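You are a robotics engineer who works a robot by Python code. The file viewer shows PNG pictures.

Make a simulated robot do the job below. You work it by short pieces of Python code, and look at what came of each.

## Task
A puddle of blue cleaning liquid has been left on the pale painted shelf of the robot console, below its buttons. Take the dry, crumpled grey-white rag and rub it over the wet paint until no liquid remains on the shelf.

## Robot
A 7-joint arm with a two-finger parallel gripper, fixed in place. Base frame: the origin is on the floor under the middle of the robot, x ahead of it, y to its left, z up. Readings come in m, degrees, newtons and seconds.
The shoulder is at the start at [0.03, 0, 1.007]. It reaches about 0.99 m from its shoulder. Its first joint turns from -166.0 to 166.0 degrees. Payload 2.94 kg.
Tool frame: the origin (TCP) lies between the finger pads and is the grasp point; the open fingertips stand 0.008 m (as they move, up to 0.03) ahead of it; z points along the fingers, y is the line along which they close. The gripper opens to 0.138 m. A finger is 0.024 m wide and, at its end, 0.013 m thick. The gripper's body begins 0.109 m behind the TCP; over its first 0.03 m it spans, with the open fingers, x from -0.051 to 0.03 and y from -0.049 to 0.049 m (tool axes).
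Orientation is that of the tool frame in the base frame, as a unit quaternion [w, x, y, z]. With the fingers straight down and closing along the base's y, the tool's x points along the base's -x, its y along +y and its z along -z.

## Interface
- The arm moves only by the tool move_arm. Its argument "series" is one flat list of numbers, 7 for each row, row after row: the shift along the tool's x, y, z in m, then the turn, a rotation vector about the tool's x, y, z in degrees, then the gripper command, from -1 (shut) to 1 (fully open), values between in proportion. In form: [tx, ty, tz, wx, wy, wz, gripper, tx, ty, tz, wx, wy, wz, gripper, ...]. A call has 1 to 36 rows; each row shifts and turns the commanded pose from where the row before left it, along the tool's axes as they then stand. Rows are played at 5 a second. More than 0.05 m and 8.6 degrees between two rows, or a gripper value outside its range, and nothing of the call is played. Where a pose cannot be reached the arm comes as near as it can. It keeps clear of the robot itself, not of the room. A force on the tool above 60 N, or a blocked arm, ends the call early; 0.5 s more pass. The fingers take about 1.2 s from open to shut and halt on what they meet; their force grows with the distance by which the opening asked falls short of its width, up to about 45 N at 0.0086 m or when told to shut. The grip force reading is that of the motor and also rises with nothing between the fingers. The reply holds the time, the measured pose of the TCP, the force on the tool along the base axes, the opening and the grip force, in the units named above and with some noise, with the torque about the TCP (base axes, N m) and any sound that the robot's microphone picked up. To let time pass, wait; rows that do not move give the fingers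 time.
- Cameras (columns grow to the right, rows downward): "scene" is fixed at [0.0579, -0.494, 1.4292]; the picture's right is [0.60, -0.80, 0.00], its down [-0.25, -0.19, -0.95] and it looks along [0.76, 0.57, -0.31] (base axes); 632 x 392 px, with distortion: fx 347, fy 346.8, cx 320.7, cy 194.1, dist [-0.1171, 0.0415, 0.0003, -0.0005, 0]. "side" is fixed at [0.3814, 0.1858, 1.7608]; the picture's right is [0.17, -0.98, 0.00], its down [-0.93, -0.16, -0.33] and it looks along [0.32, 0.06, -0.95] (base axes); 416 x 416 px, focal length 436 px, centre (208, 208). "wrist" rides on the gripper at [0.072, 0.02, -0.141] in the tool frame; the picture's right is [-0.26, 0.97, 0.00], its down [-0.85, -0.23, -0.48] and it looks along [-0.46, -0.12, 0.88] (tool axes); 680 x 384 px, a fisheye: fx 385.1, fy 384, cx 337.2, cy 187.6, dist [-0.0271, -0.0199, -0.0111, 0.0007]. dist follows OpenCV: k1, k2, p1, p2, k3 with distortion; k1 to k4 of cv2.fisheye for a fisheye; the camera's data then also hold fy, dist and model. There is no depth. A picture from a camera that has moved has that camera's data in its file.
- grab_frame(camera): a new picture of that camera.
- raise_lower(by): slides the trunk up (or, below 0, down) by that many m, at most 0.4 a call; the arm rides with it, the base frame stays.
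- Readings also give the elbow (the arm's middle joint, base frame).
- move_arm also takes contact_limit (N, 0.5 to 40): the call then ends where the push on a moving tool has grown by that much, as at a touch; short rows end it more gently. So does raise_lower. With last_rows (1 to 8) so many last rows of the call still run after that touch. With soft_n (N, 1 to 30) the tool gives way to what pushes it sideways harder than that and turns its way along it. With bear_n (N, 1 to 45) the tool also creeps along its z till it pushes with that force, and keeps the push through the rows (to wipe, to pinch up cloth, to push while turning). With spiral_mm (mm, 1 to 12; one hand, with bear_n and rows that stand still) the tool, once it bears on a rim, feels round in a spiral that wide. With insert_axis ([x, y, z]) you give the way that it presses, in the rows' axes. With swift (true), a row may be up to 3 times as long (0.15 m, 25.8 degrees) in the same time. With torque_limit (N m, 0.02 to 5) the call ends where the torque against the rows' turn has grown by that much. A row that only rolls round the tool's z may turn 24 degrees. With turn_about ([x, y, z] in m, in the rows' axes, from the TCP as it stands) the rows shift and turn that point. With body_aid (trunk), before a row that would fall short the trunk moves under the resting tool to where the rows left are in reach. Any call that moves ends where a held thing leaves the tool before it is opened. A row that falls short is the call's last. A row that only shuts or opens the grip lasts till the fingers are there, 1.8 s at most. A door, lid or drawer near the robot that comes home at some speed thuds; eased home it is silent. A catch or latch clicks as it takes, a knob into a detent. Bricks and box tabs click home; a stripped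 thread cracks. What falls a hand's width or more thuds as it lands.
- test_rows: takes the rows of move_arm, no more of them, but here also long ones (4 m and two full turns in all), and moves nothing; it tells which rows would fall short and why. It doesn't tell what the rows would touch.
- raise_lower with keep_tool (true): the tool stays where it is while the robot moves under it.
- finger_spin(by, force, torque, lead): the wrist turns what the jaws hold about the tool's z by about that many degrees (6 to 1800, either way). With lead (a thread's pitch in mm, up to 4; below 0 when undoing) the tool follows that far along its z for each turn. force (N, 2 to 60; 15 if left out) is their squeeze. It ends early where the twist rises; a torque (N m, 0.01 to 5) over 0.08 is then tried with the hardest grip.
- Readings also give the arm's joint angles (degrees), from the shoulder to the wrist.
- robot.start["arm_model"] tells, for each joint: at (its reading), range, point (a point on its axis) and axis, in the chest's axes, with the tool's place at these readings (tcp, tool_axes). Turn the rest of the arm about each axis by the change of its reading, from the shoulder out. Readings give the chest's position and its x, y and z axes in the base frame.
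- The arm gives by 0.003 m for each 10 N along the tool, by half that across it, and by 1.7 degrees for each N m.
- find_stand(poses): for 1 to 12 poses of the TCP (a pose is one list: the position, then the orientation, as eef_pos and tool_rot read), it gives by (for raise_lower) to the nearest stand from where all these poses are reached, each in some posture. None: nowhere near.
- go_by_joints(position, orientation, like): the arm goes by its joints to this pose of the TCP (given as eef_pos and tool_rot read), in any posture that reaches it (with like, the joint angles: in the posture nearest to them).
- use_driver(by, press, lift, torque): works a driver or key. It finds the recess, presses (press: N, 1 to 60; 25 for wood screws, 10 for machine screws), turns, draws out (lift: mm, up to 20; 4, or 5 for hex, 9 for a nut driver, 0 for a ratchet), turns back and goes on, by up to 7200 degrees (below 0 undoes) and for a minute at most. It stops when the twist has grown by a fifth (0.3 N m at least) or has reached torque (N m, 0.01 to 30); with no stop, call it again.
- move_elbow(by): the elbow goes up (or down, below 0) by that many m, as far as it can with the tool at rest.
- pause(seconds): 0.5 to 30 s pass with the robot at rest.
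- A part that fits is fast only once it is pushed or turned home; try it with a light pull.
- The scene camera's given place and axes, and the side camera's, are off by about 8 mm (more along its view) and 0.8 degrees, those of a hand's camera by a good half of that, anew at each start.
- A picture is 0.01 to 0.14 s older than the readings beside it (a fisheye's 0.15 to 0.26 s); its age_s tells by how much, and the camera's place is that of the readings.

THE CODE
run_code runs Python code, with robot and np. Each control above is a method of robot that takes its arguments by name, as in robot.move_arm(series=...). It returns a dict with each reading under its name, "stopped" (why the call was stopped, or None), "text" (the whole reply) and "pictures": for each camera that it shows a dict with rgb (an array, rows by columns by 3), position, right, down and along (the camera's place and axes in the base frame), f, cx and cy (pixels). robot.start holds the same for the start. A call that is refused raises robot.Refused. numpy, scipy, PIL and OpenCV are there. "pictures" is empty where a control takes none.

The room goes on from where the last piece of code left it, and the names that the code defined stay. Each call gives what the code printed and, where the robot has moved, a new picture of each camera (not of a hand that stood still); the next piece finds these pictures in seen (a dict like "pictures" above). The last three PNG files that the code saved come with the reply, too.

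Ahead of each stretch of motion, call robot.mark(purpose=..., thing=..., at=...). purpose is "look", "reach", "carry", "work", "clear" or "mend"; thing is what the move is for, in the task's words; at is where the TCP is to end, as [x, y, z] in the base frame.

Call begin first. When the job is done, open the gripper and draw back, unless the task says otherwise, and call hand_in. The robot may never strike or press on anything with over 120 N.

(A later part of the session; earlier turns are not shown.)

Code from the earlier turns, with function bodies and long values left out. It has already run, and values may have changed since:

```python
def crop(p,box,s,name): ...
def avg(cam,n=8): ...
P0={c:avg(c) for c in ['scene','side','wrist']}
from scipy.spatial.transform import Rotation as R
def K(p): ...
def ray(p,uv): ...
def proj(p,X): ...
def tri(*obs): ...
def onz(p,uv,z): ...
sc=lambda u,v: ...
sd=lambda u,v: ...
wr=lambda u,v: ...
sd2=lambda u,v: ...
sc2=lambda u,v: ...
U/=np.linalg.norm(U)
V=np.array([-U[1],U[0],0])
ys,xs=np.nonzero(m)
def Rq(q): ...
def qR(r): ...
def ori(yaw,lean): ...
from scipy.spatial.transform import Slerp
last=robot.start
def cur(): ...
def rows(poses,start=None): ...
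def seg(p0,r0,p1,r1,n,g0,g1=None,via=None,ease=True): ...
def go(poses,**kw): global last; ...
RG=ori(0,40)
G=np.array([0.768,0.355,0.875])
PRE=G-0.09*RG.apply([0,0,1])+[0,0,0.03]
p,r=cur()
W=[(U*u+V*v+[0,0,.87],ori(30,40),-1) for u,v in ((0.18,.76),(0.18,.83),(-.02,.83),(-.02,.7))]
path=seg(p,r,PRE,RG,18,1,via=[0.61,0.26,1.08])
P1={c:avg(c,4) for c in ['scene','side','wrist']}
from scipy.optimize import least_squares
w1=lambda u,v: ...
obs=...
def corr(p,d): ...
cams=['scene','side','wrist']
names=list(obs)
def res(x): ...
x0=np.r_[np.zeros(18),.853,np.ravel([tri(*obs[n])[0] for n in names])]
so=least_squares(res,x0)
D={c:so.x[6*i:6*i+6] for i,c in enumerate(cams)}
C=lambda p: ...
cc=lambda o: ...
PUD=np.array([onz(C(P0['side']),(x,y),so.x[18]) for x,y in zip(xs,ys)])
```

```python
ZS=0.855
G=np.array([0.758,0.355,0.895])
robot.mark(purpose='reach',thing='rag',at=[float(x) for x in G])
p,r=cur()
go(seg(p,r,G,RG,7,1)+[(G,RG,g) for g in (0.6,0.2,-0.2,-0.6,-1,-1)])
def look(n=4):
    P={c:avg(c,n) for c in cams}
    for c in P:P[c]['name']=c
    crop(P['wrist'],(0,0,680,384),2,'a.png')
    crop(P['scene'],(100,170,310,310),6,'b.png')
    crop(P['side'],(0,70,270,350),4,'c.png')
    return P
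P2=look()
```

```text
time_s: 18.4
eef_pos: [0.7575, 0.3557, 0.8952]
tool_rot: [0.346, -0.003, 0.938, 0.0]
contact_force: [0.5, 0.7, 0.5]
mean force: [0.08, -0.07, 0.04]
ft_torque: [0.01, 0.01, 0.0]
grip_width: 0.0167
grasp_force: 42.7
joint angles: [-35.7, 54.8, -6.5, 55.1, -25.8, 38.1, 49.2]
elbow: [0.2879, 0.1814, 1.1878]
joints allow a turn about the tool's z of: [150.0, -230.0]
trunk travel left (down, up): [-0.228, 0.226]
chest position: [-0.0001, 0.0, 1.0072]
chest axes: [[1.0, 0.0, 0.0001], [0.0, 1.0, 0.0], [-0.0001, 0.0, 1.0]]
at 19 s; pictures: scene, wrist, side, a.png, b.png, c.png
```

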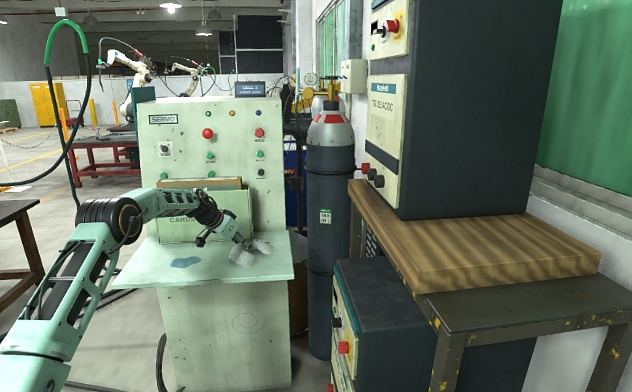

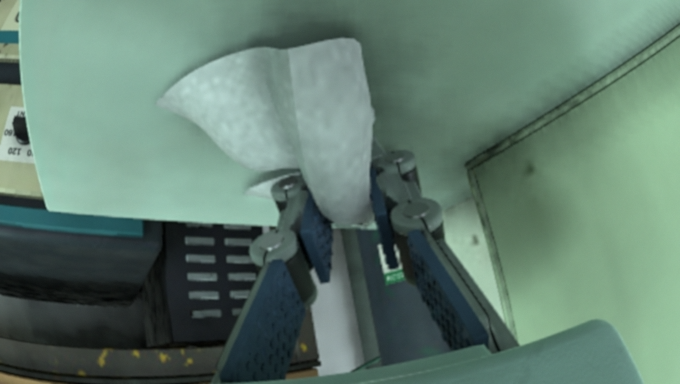

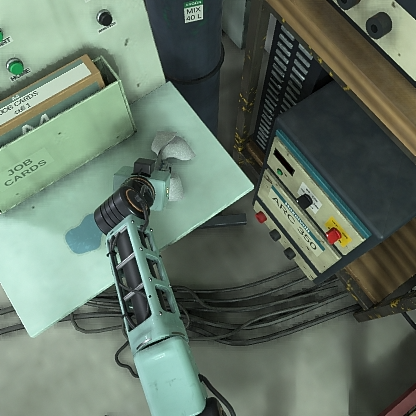

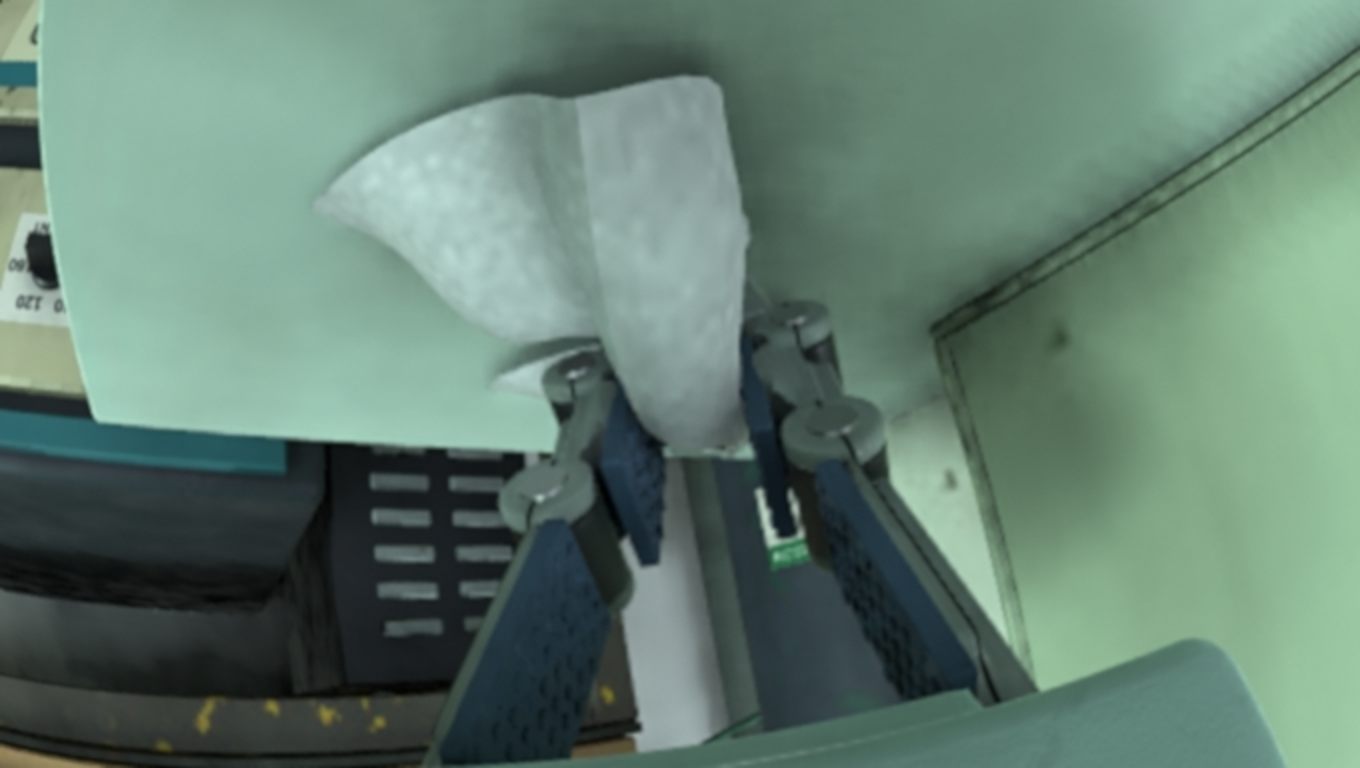

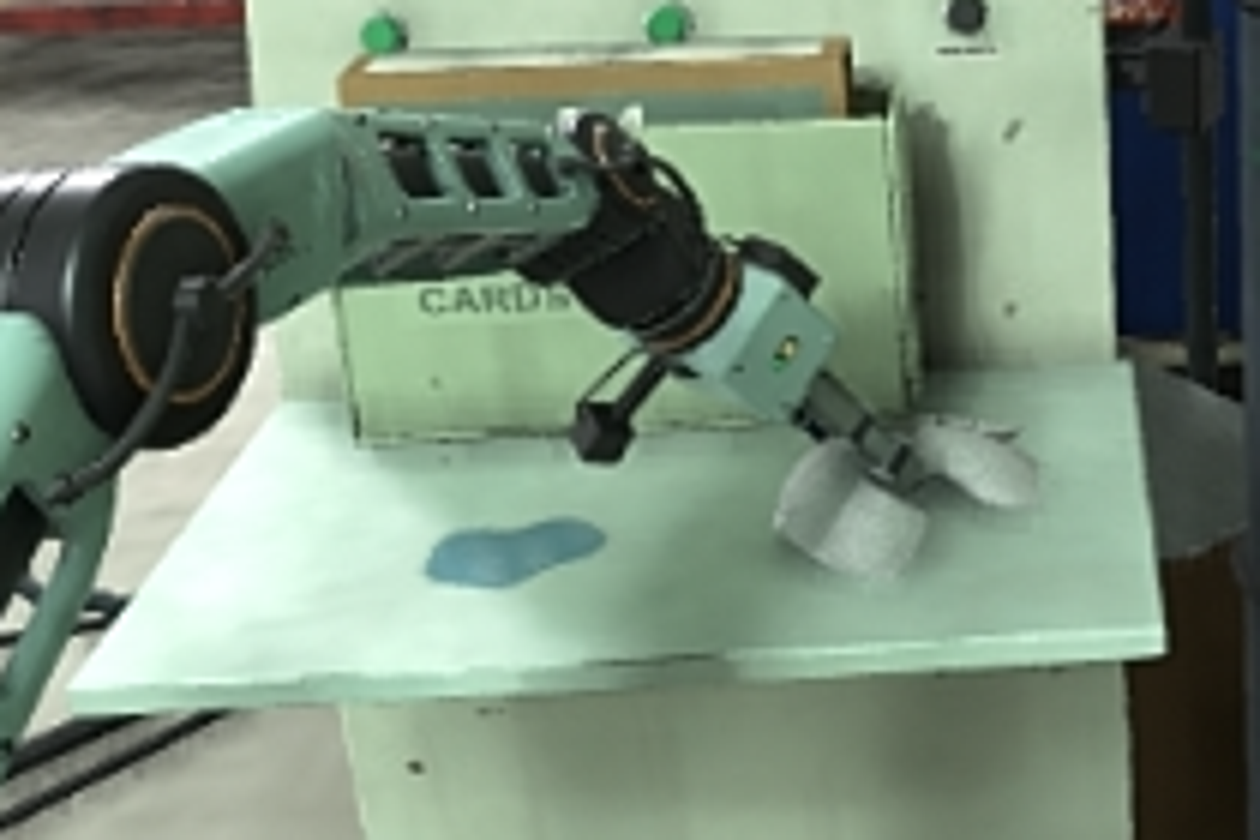

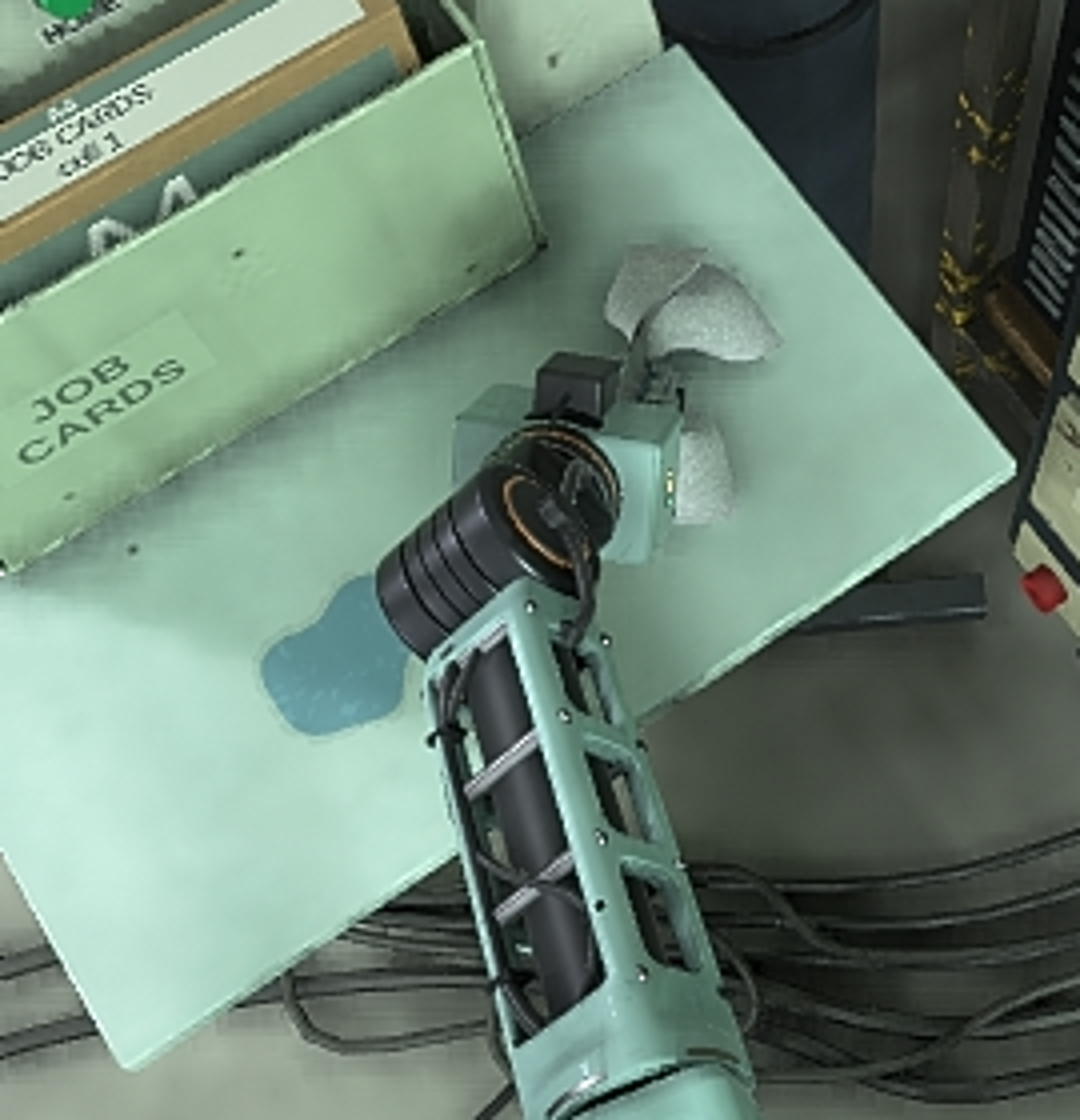

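```python
def uv(u,v,z): return U*u+V*v+np.array([0,0,z])
RW=ori(38,40)
A=uv(0.175,0.752,0.912)
robot.mark(purpose='carry',thing='rag',at=[float(x) for x in A])
p,r=cur()
go(seg(p,r,A,RW,11,-1,via=p*0.75+A*0.25+[0,0,0.07]))
P3=look()
```

```text
time_s: 21.1
eef_pos: [0.6526, 0.4133, 0.9128]
tool_rot: [0.325, -0.303, 0.889, 0.111]
contact_force: [0.6, 0.4, -0.8]
ft_torque: [0.03, 0.02, 0.04]
grip_width: 0.0167
grasp_force: 42.8
joint angles: [-19.6, 40.3, 19.7, 81.0, -21.7, 21.3, 10.1]
elbow: [0.2674, 0.0989, 1.2633]
joints allow a turn about the tool's z of: [220.0, -210.0]
trunk travel left (down, up): [-0.228, 0.226]
chest position: [-0.0001, 0.0, 1.0072]
chest axes: [[1.0, 0.0, -0.0001], [0.0, 1.0, 0.0], [0.0001, 0.0, 1.0]]
at 22 s; pictures: scene, wrist, side, a.png, b.png, c.png
```

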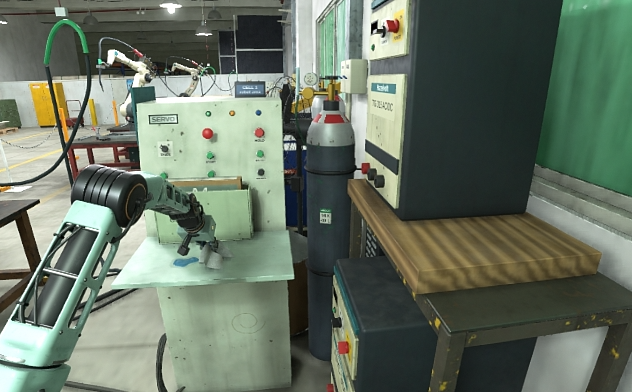

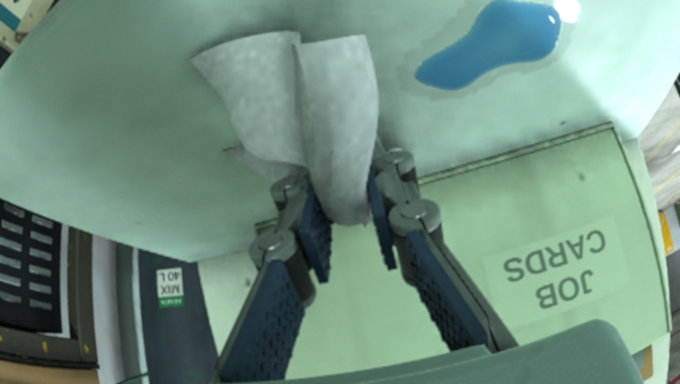

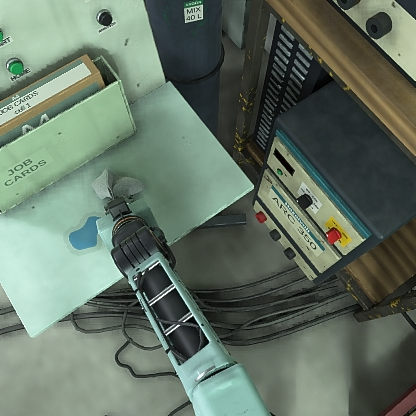

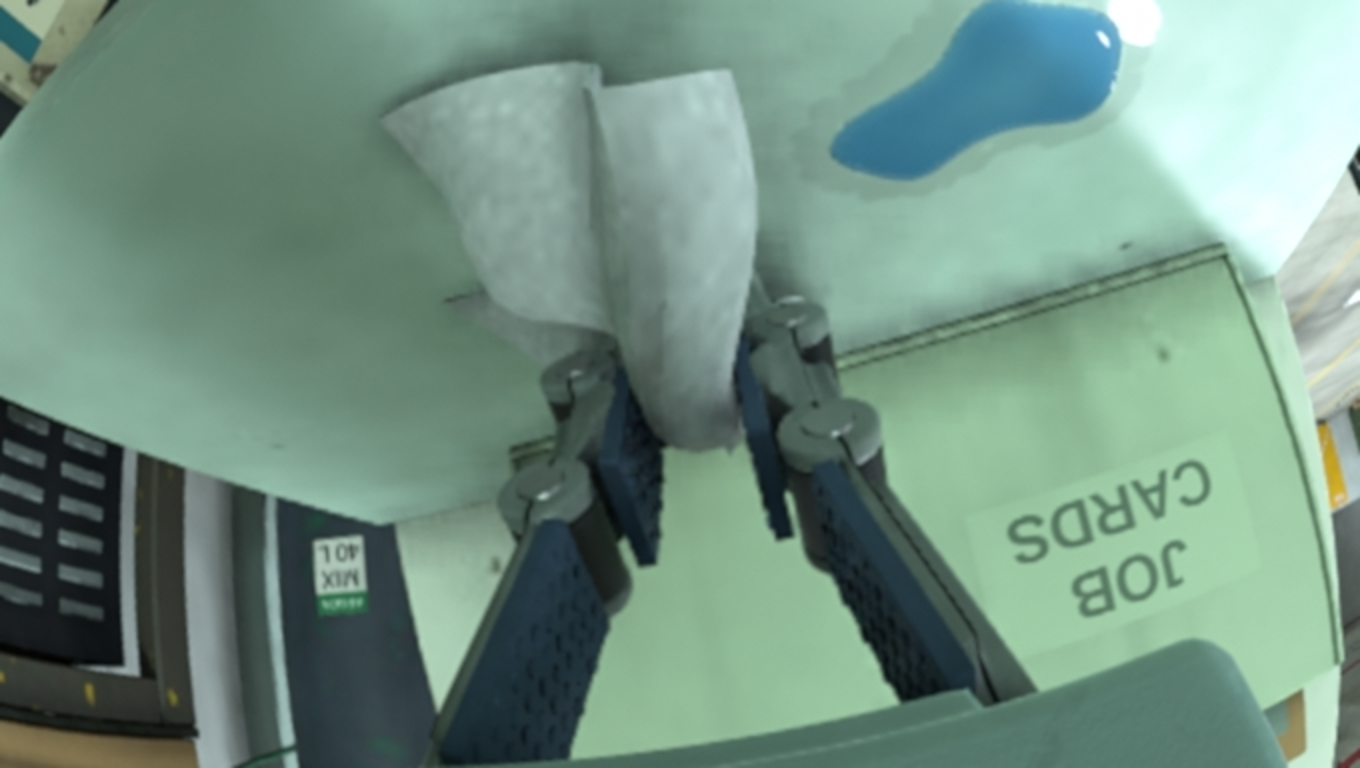

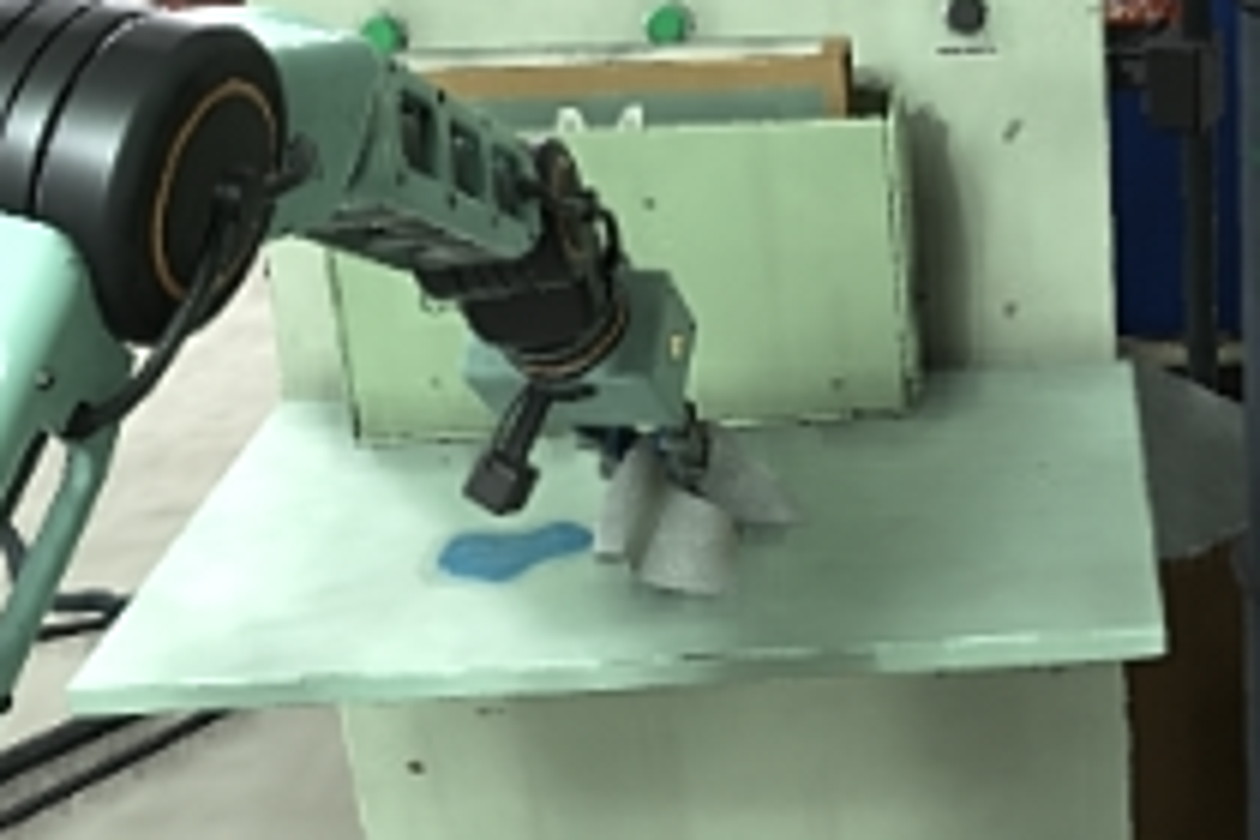

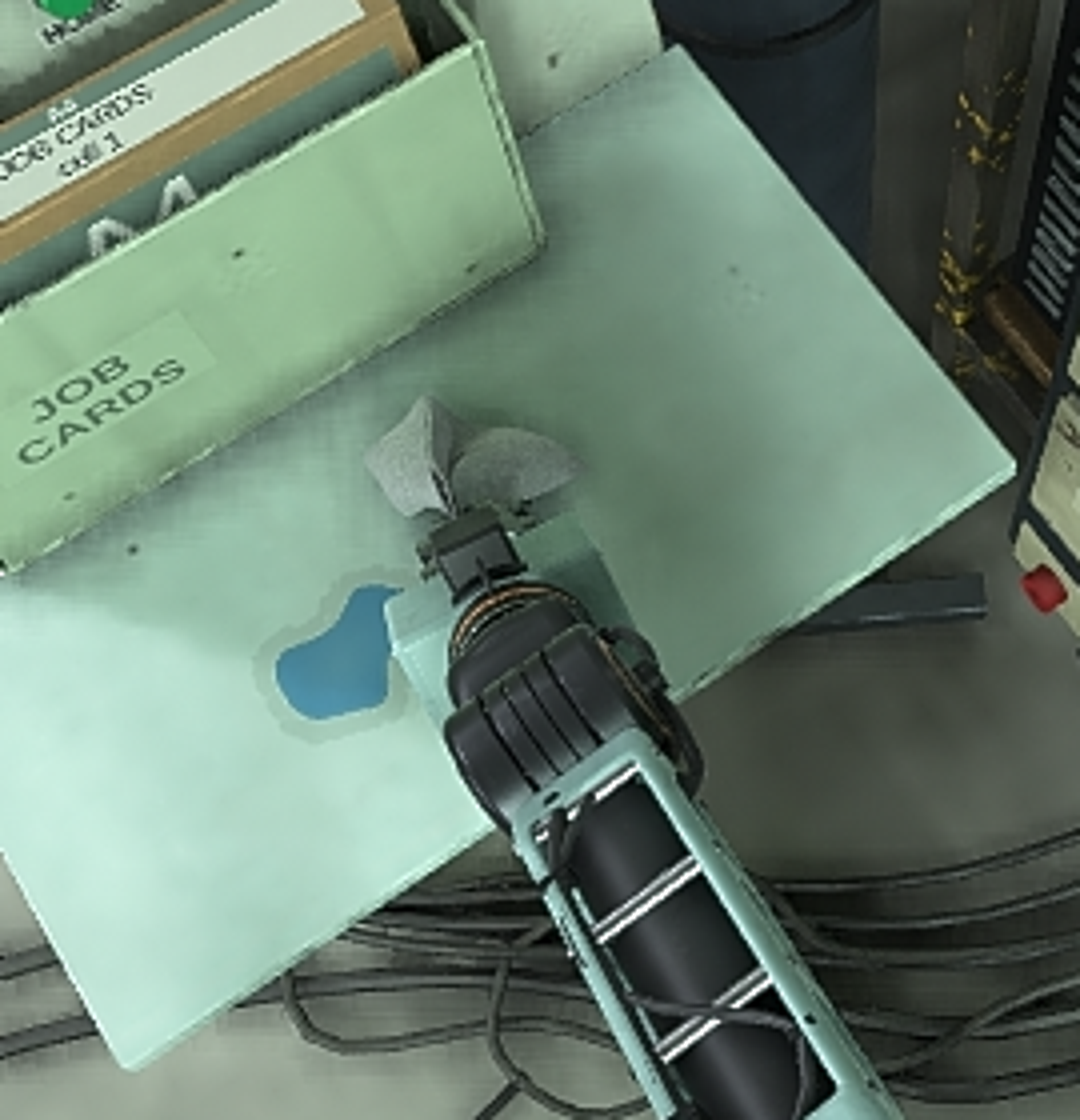

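```python
B=uv(0.172,0.752,0.880)
robot.mark(purpose='work',thing='rag on the wet shelf',at=[float(x) for x in B])
p,r=cur()
go(seg(p,r,uv(0.173,0.752,0.897),RW,3,-1,ease=False)+seg(uv(0.173,0.752,0.897),RW,B,RW,8,-1,ease=False),contact_limit=3)
P4=look()
```

```text
time_s: 24.4
eef_pos: [0.647, 0.4188, 0.8928]
tool_rot: [0.323, -0.306, 0.888, 0.113]
contact_force: [0.3, 0.3, 2.6]
ft_torque: [0.04, 0.0, 0.01]
grip_width: 0.0167
grasp_force: 42.9
joint angles: [-20.8, 41.5, 18.4, 82.4, -22.3, 18.6, 10.9]
elbow: [0.2737, 0.1047, 1.2546]
joints allow a turn about the tool's z of: [220.0, -210.0]
trunk travel left (down, up): [-0.228, 0.226]
chest position: [-0.0002, -0.0001, 1.0072]
chest axes: [[1.0, 0.0, 0.0002], [0.0, 1.0, 0.0001], [-0.0002, -0.0001, 1.0]]
stopped in row 8: the force on the tool changed by as much as was asked; the commanded pose now lies on the row's line, as far along as the tool got
at 25 s; pictures: scene, wrist, side, a.png, b.png, c.png
```

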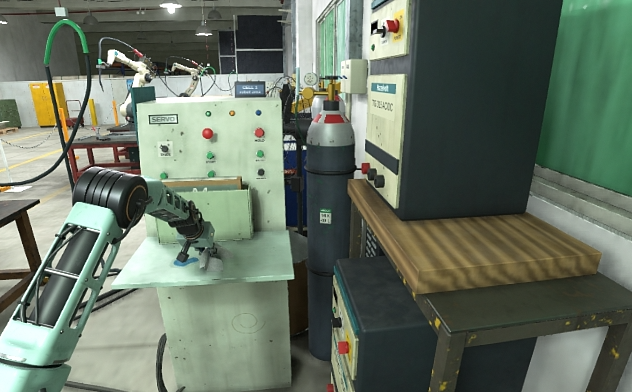

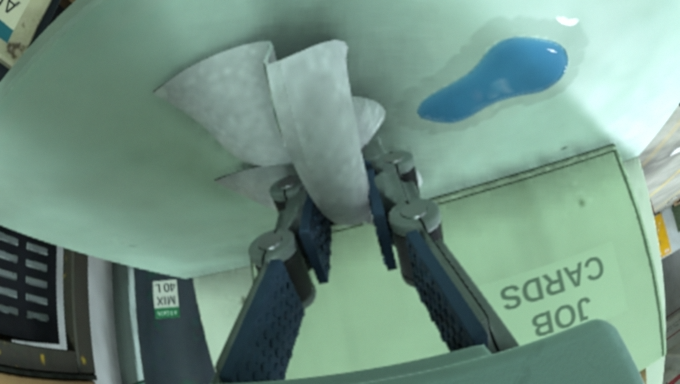

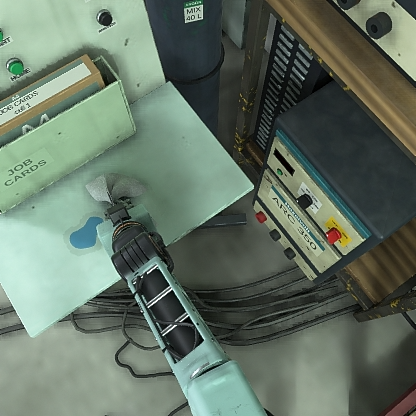

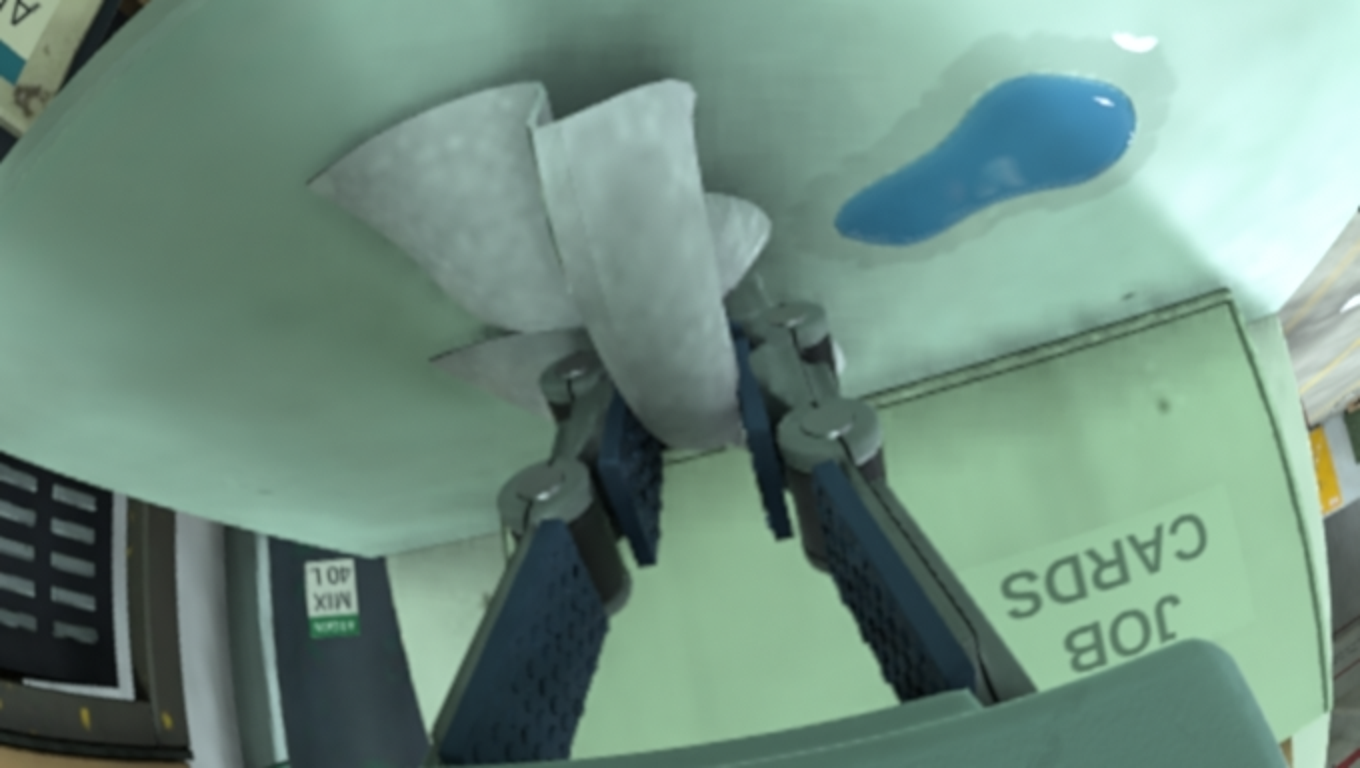

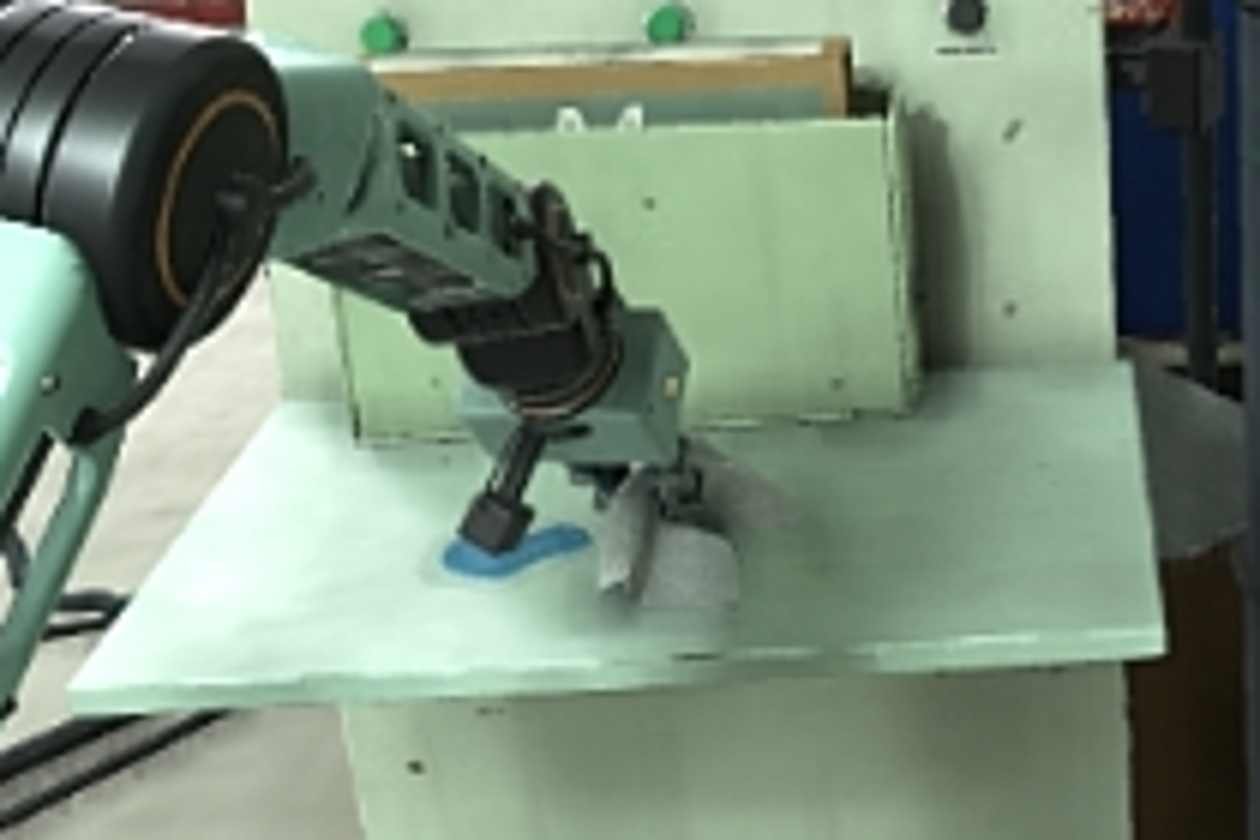

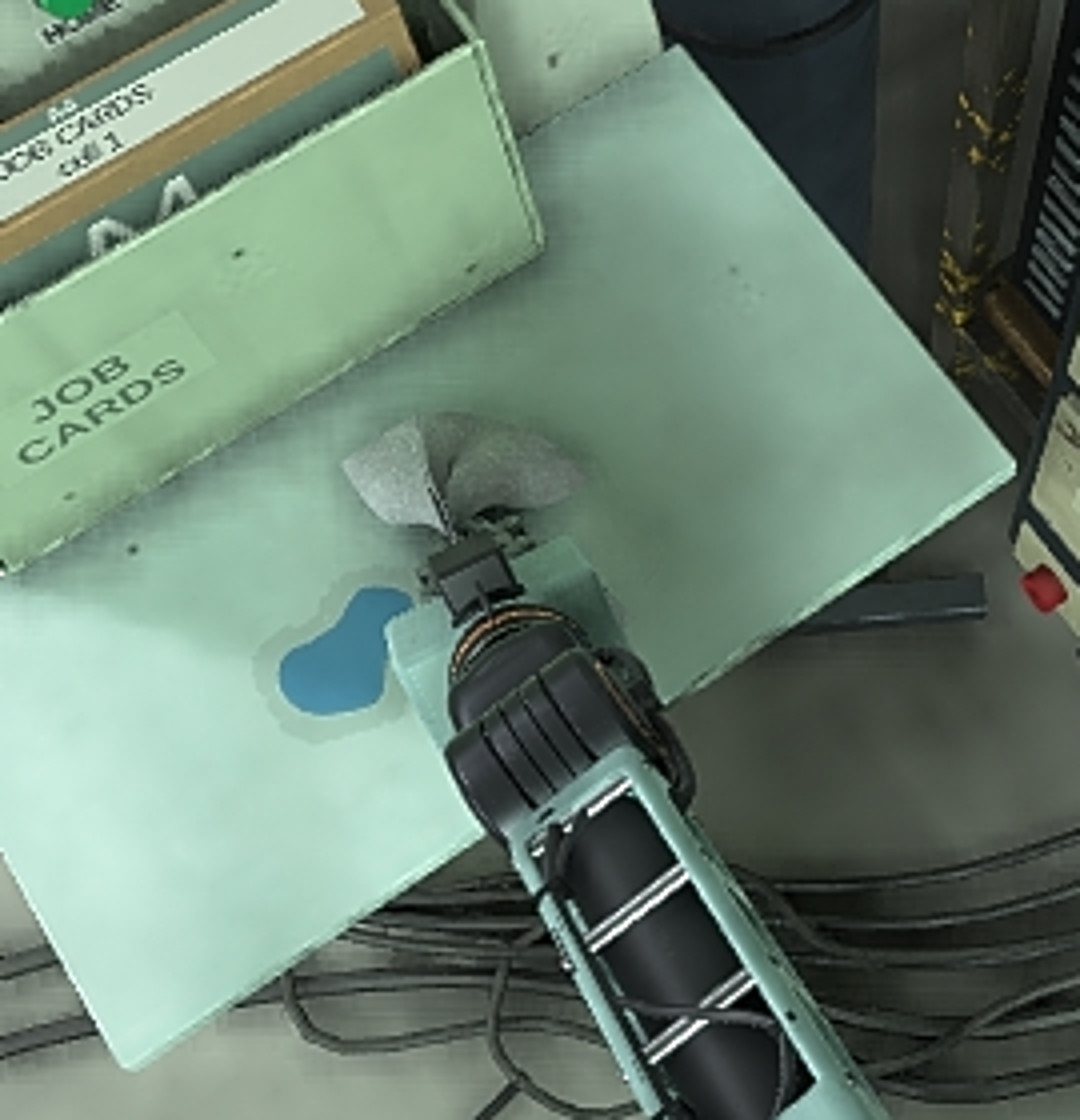

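```python
p,r=cur()
E=uv(0.012,0.748,p[2])
DOWN=[float(x) for x in RW.inv().apply([0,0,-1])]
robot.mark(purpose='work',thing='rub the rag over the puddle',at=[float(x) for x in E])
ser=rows(seg(p,RW,E,RW,32,-1,ease=False),start=(p,RW))
last=robot.move_arm(series=ser,bear_n=4,insert_axis=DOWN);print(last['text'])
P5=look()
```

```text
time_s: 31.4
eef_pos: [0.5312, 0.5267, 0.8925]
tool_rot: [0.324, -0.307, 0.888, 0.113]
contact_force: [-0.2, -0.6, 2.9]
ft_torque: [0.04, -0.02, 0.04]
grip_width: 0.0167
grasp_force: 43.2
joint angles: [-48.5, 37.6, 0.6, 87.2, -25.3, 17.0, 32.4]
elbow: [0.1914, 0.1854, 1.2717]
joints allow a turn about the tool's z of: [210.0, -230.0]
trunk travel left (down, up): [-0.228, 0.226]
chest position: [-0.0003, -0.0003, 1.0072]
chest axes: [[1.0, 0.0, 0.0002], [0.0, 1.0, 0.0004], [-0.0002, -0.0004, 1.0]]
at 33 s; pictures: scene, wrist, side, a.png, b.png, c.png
```

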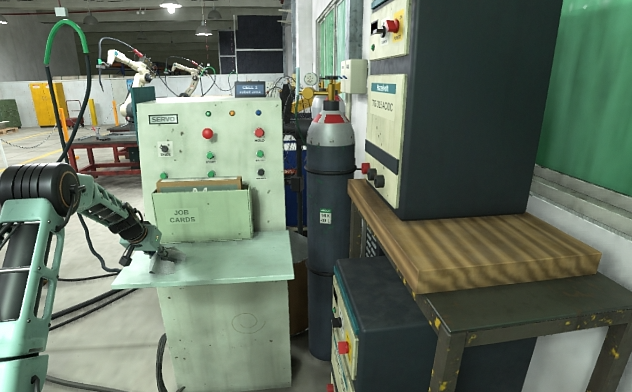

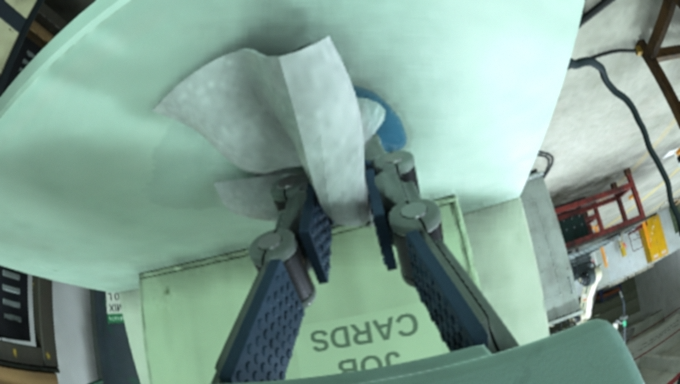

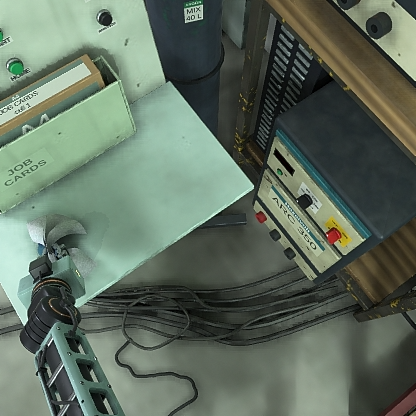

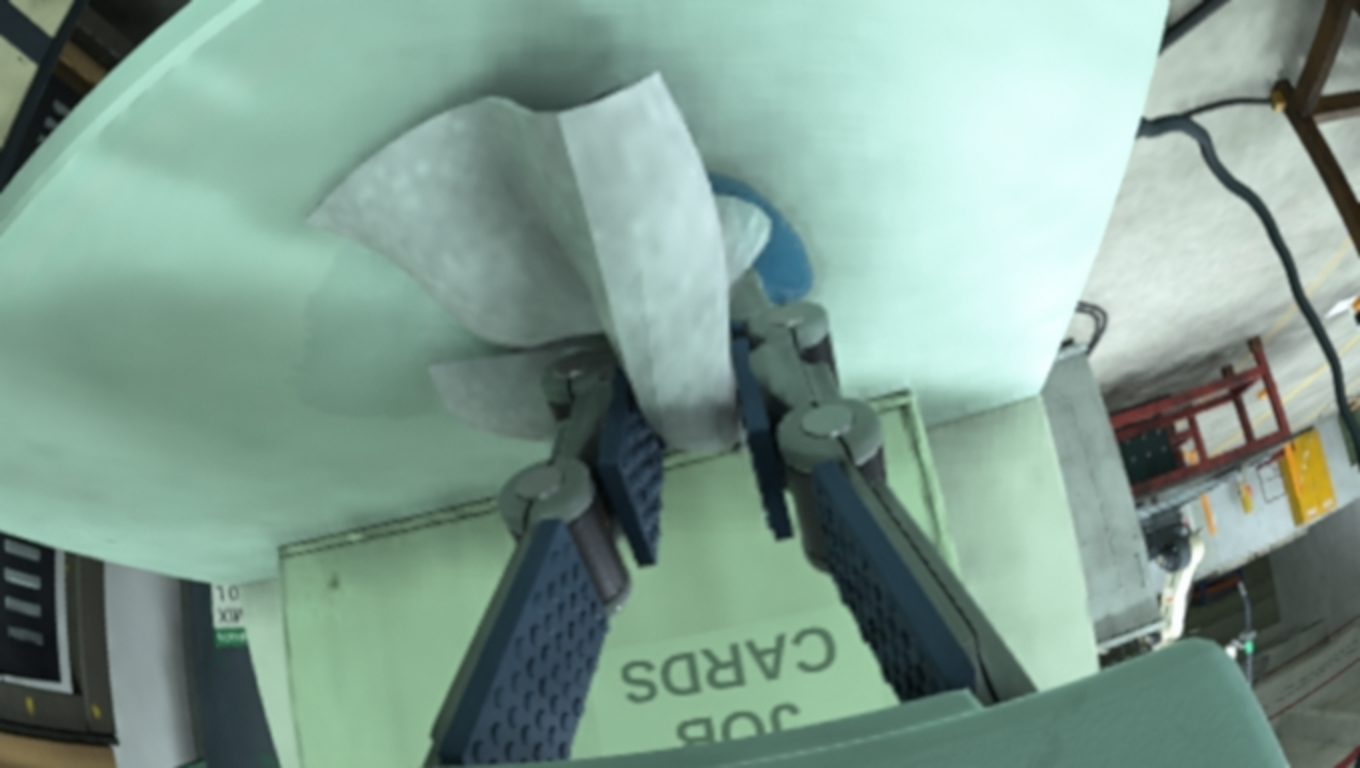

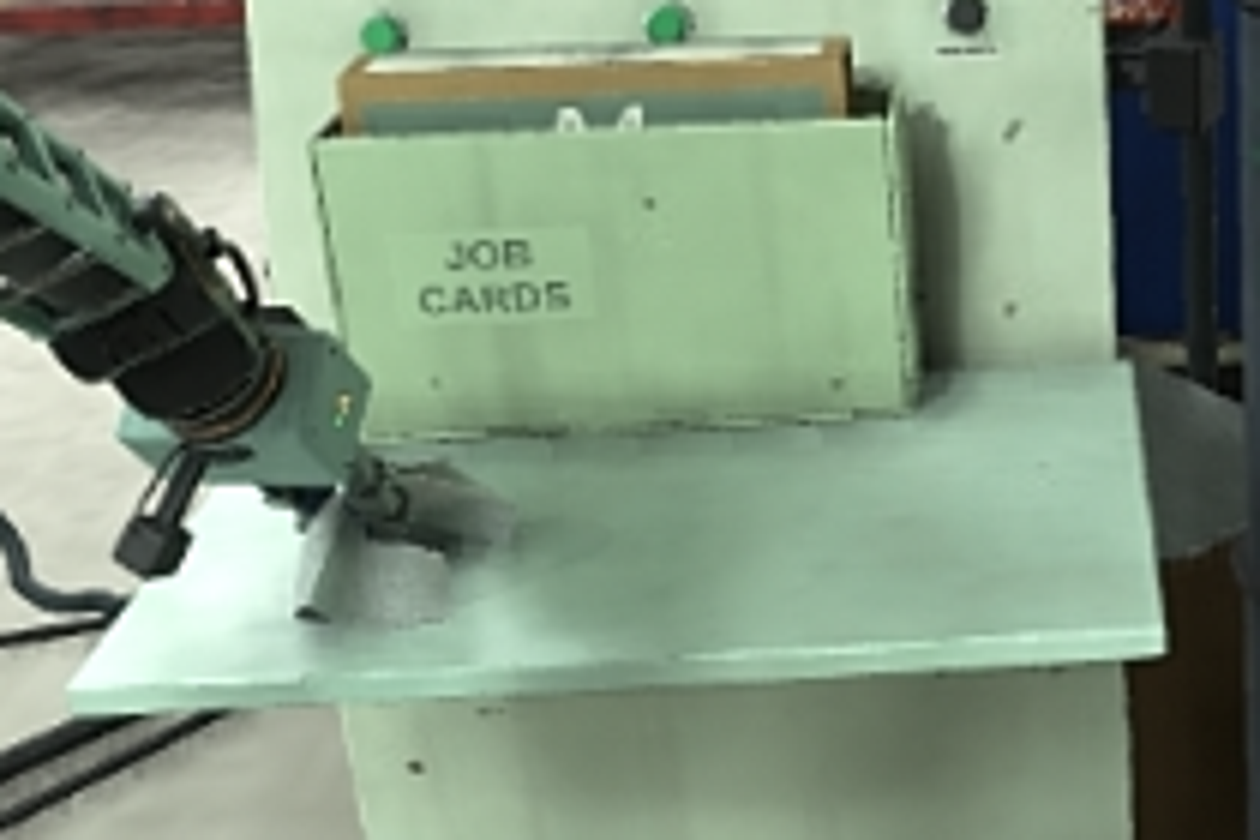

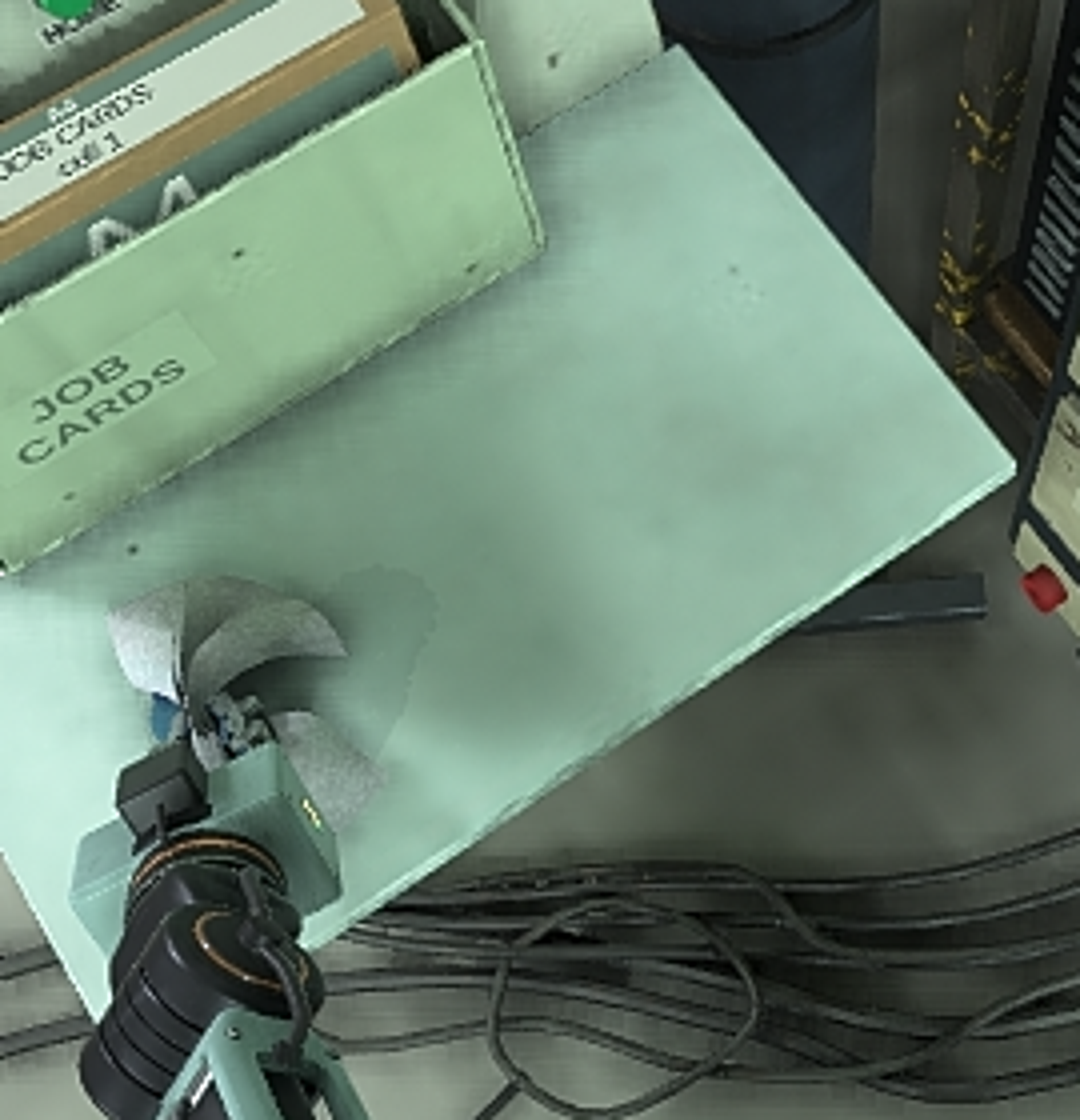

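```python
for q in ((712,175),(770,200),(812,270),(790,305)):
    X=onz(C(P5['wrist']),(q[0]/2,q[1]/2),ZS);print(X@U,X@V)
last=robot.pause(seconds=4);print(last['text'])
P6=look()
```

```text
-0.007348384681814424 0.7346148650426766
-0.016672132011239967 0.7509319396478309
-0.019907418450221866 0.7907143589468646
-0.01008406533300528 0.8082495032000975
time_s: 36.5
eef_pos: [0.531, 0.527, 0.8925]
tool_rot: [0.324, -0.307, 0.888, 0.113]
contact_force: [0.2, -0.3, 3.0]
mean force: [0.64, -0.58, 3.66]
ft_torque: [0.01, -0.06, -0.02]
grip_width: 0.0167
grasp_force: 43.1
joint angles: [-48.5, 37.6, 0.6, 87.2, -25.2, 17.0, 32.4]
elbow: [0.1914, 0.1854, 1.2717]
trunk travel left (down, up): [-0.228, 0.226]
chest position: [-0.0003, -0.0003, 1.0072]
chest axes: [[1.0, 0.0, 0.0003], [0.0, 1.0, 0.0004], [-0.0003, -0.0004, 1.0]]
at 37 s; pictures: scene, wrist, side, a.png, b.png, c.png
```

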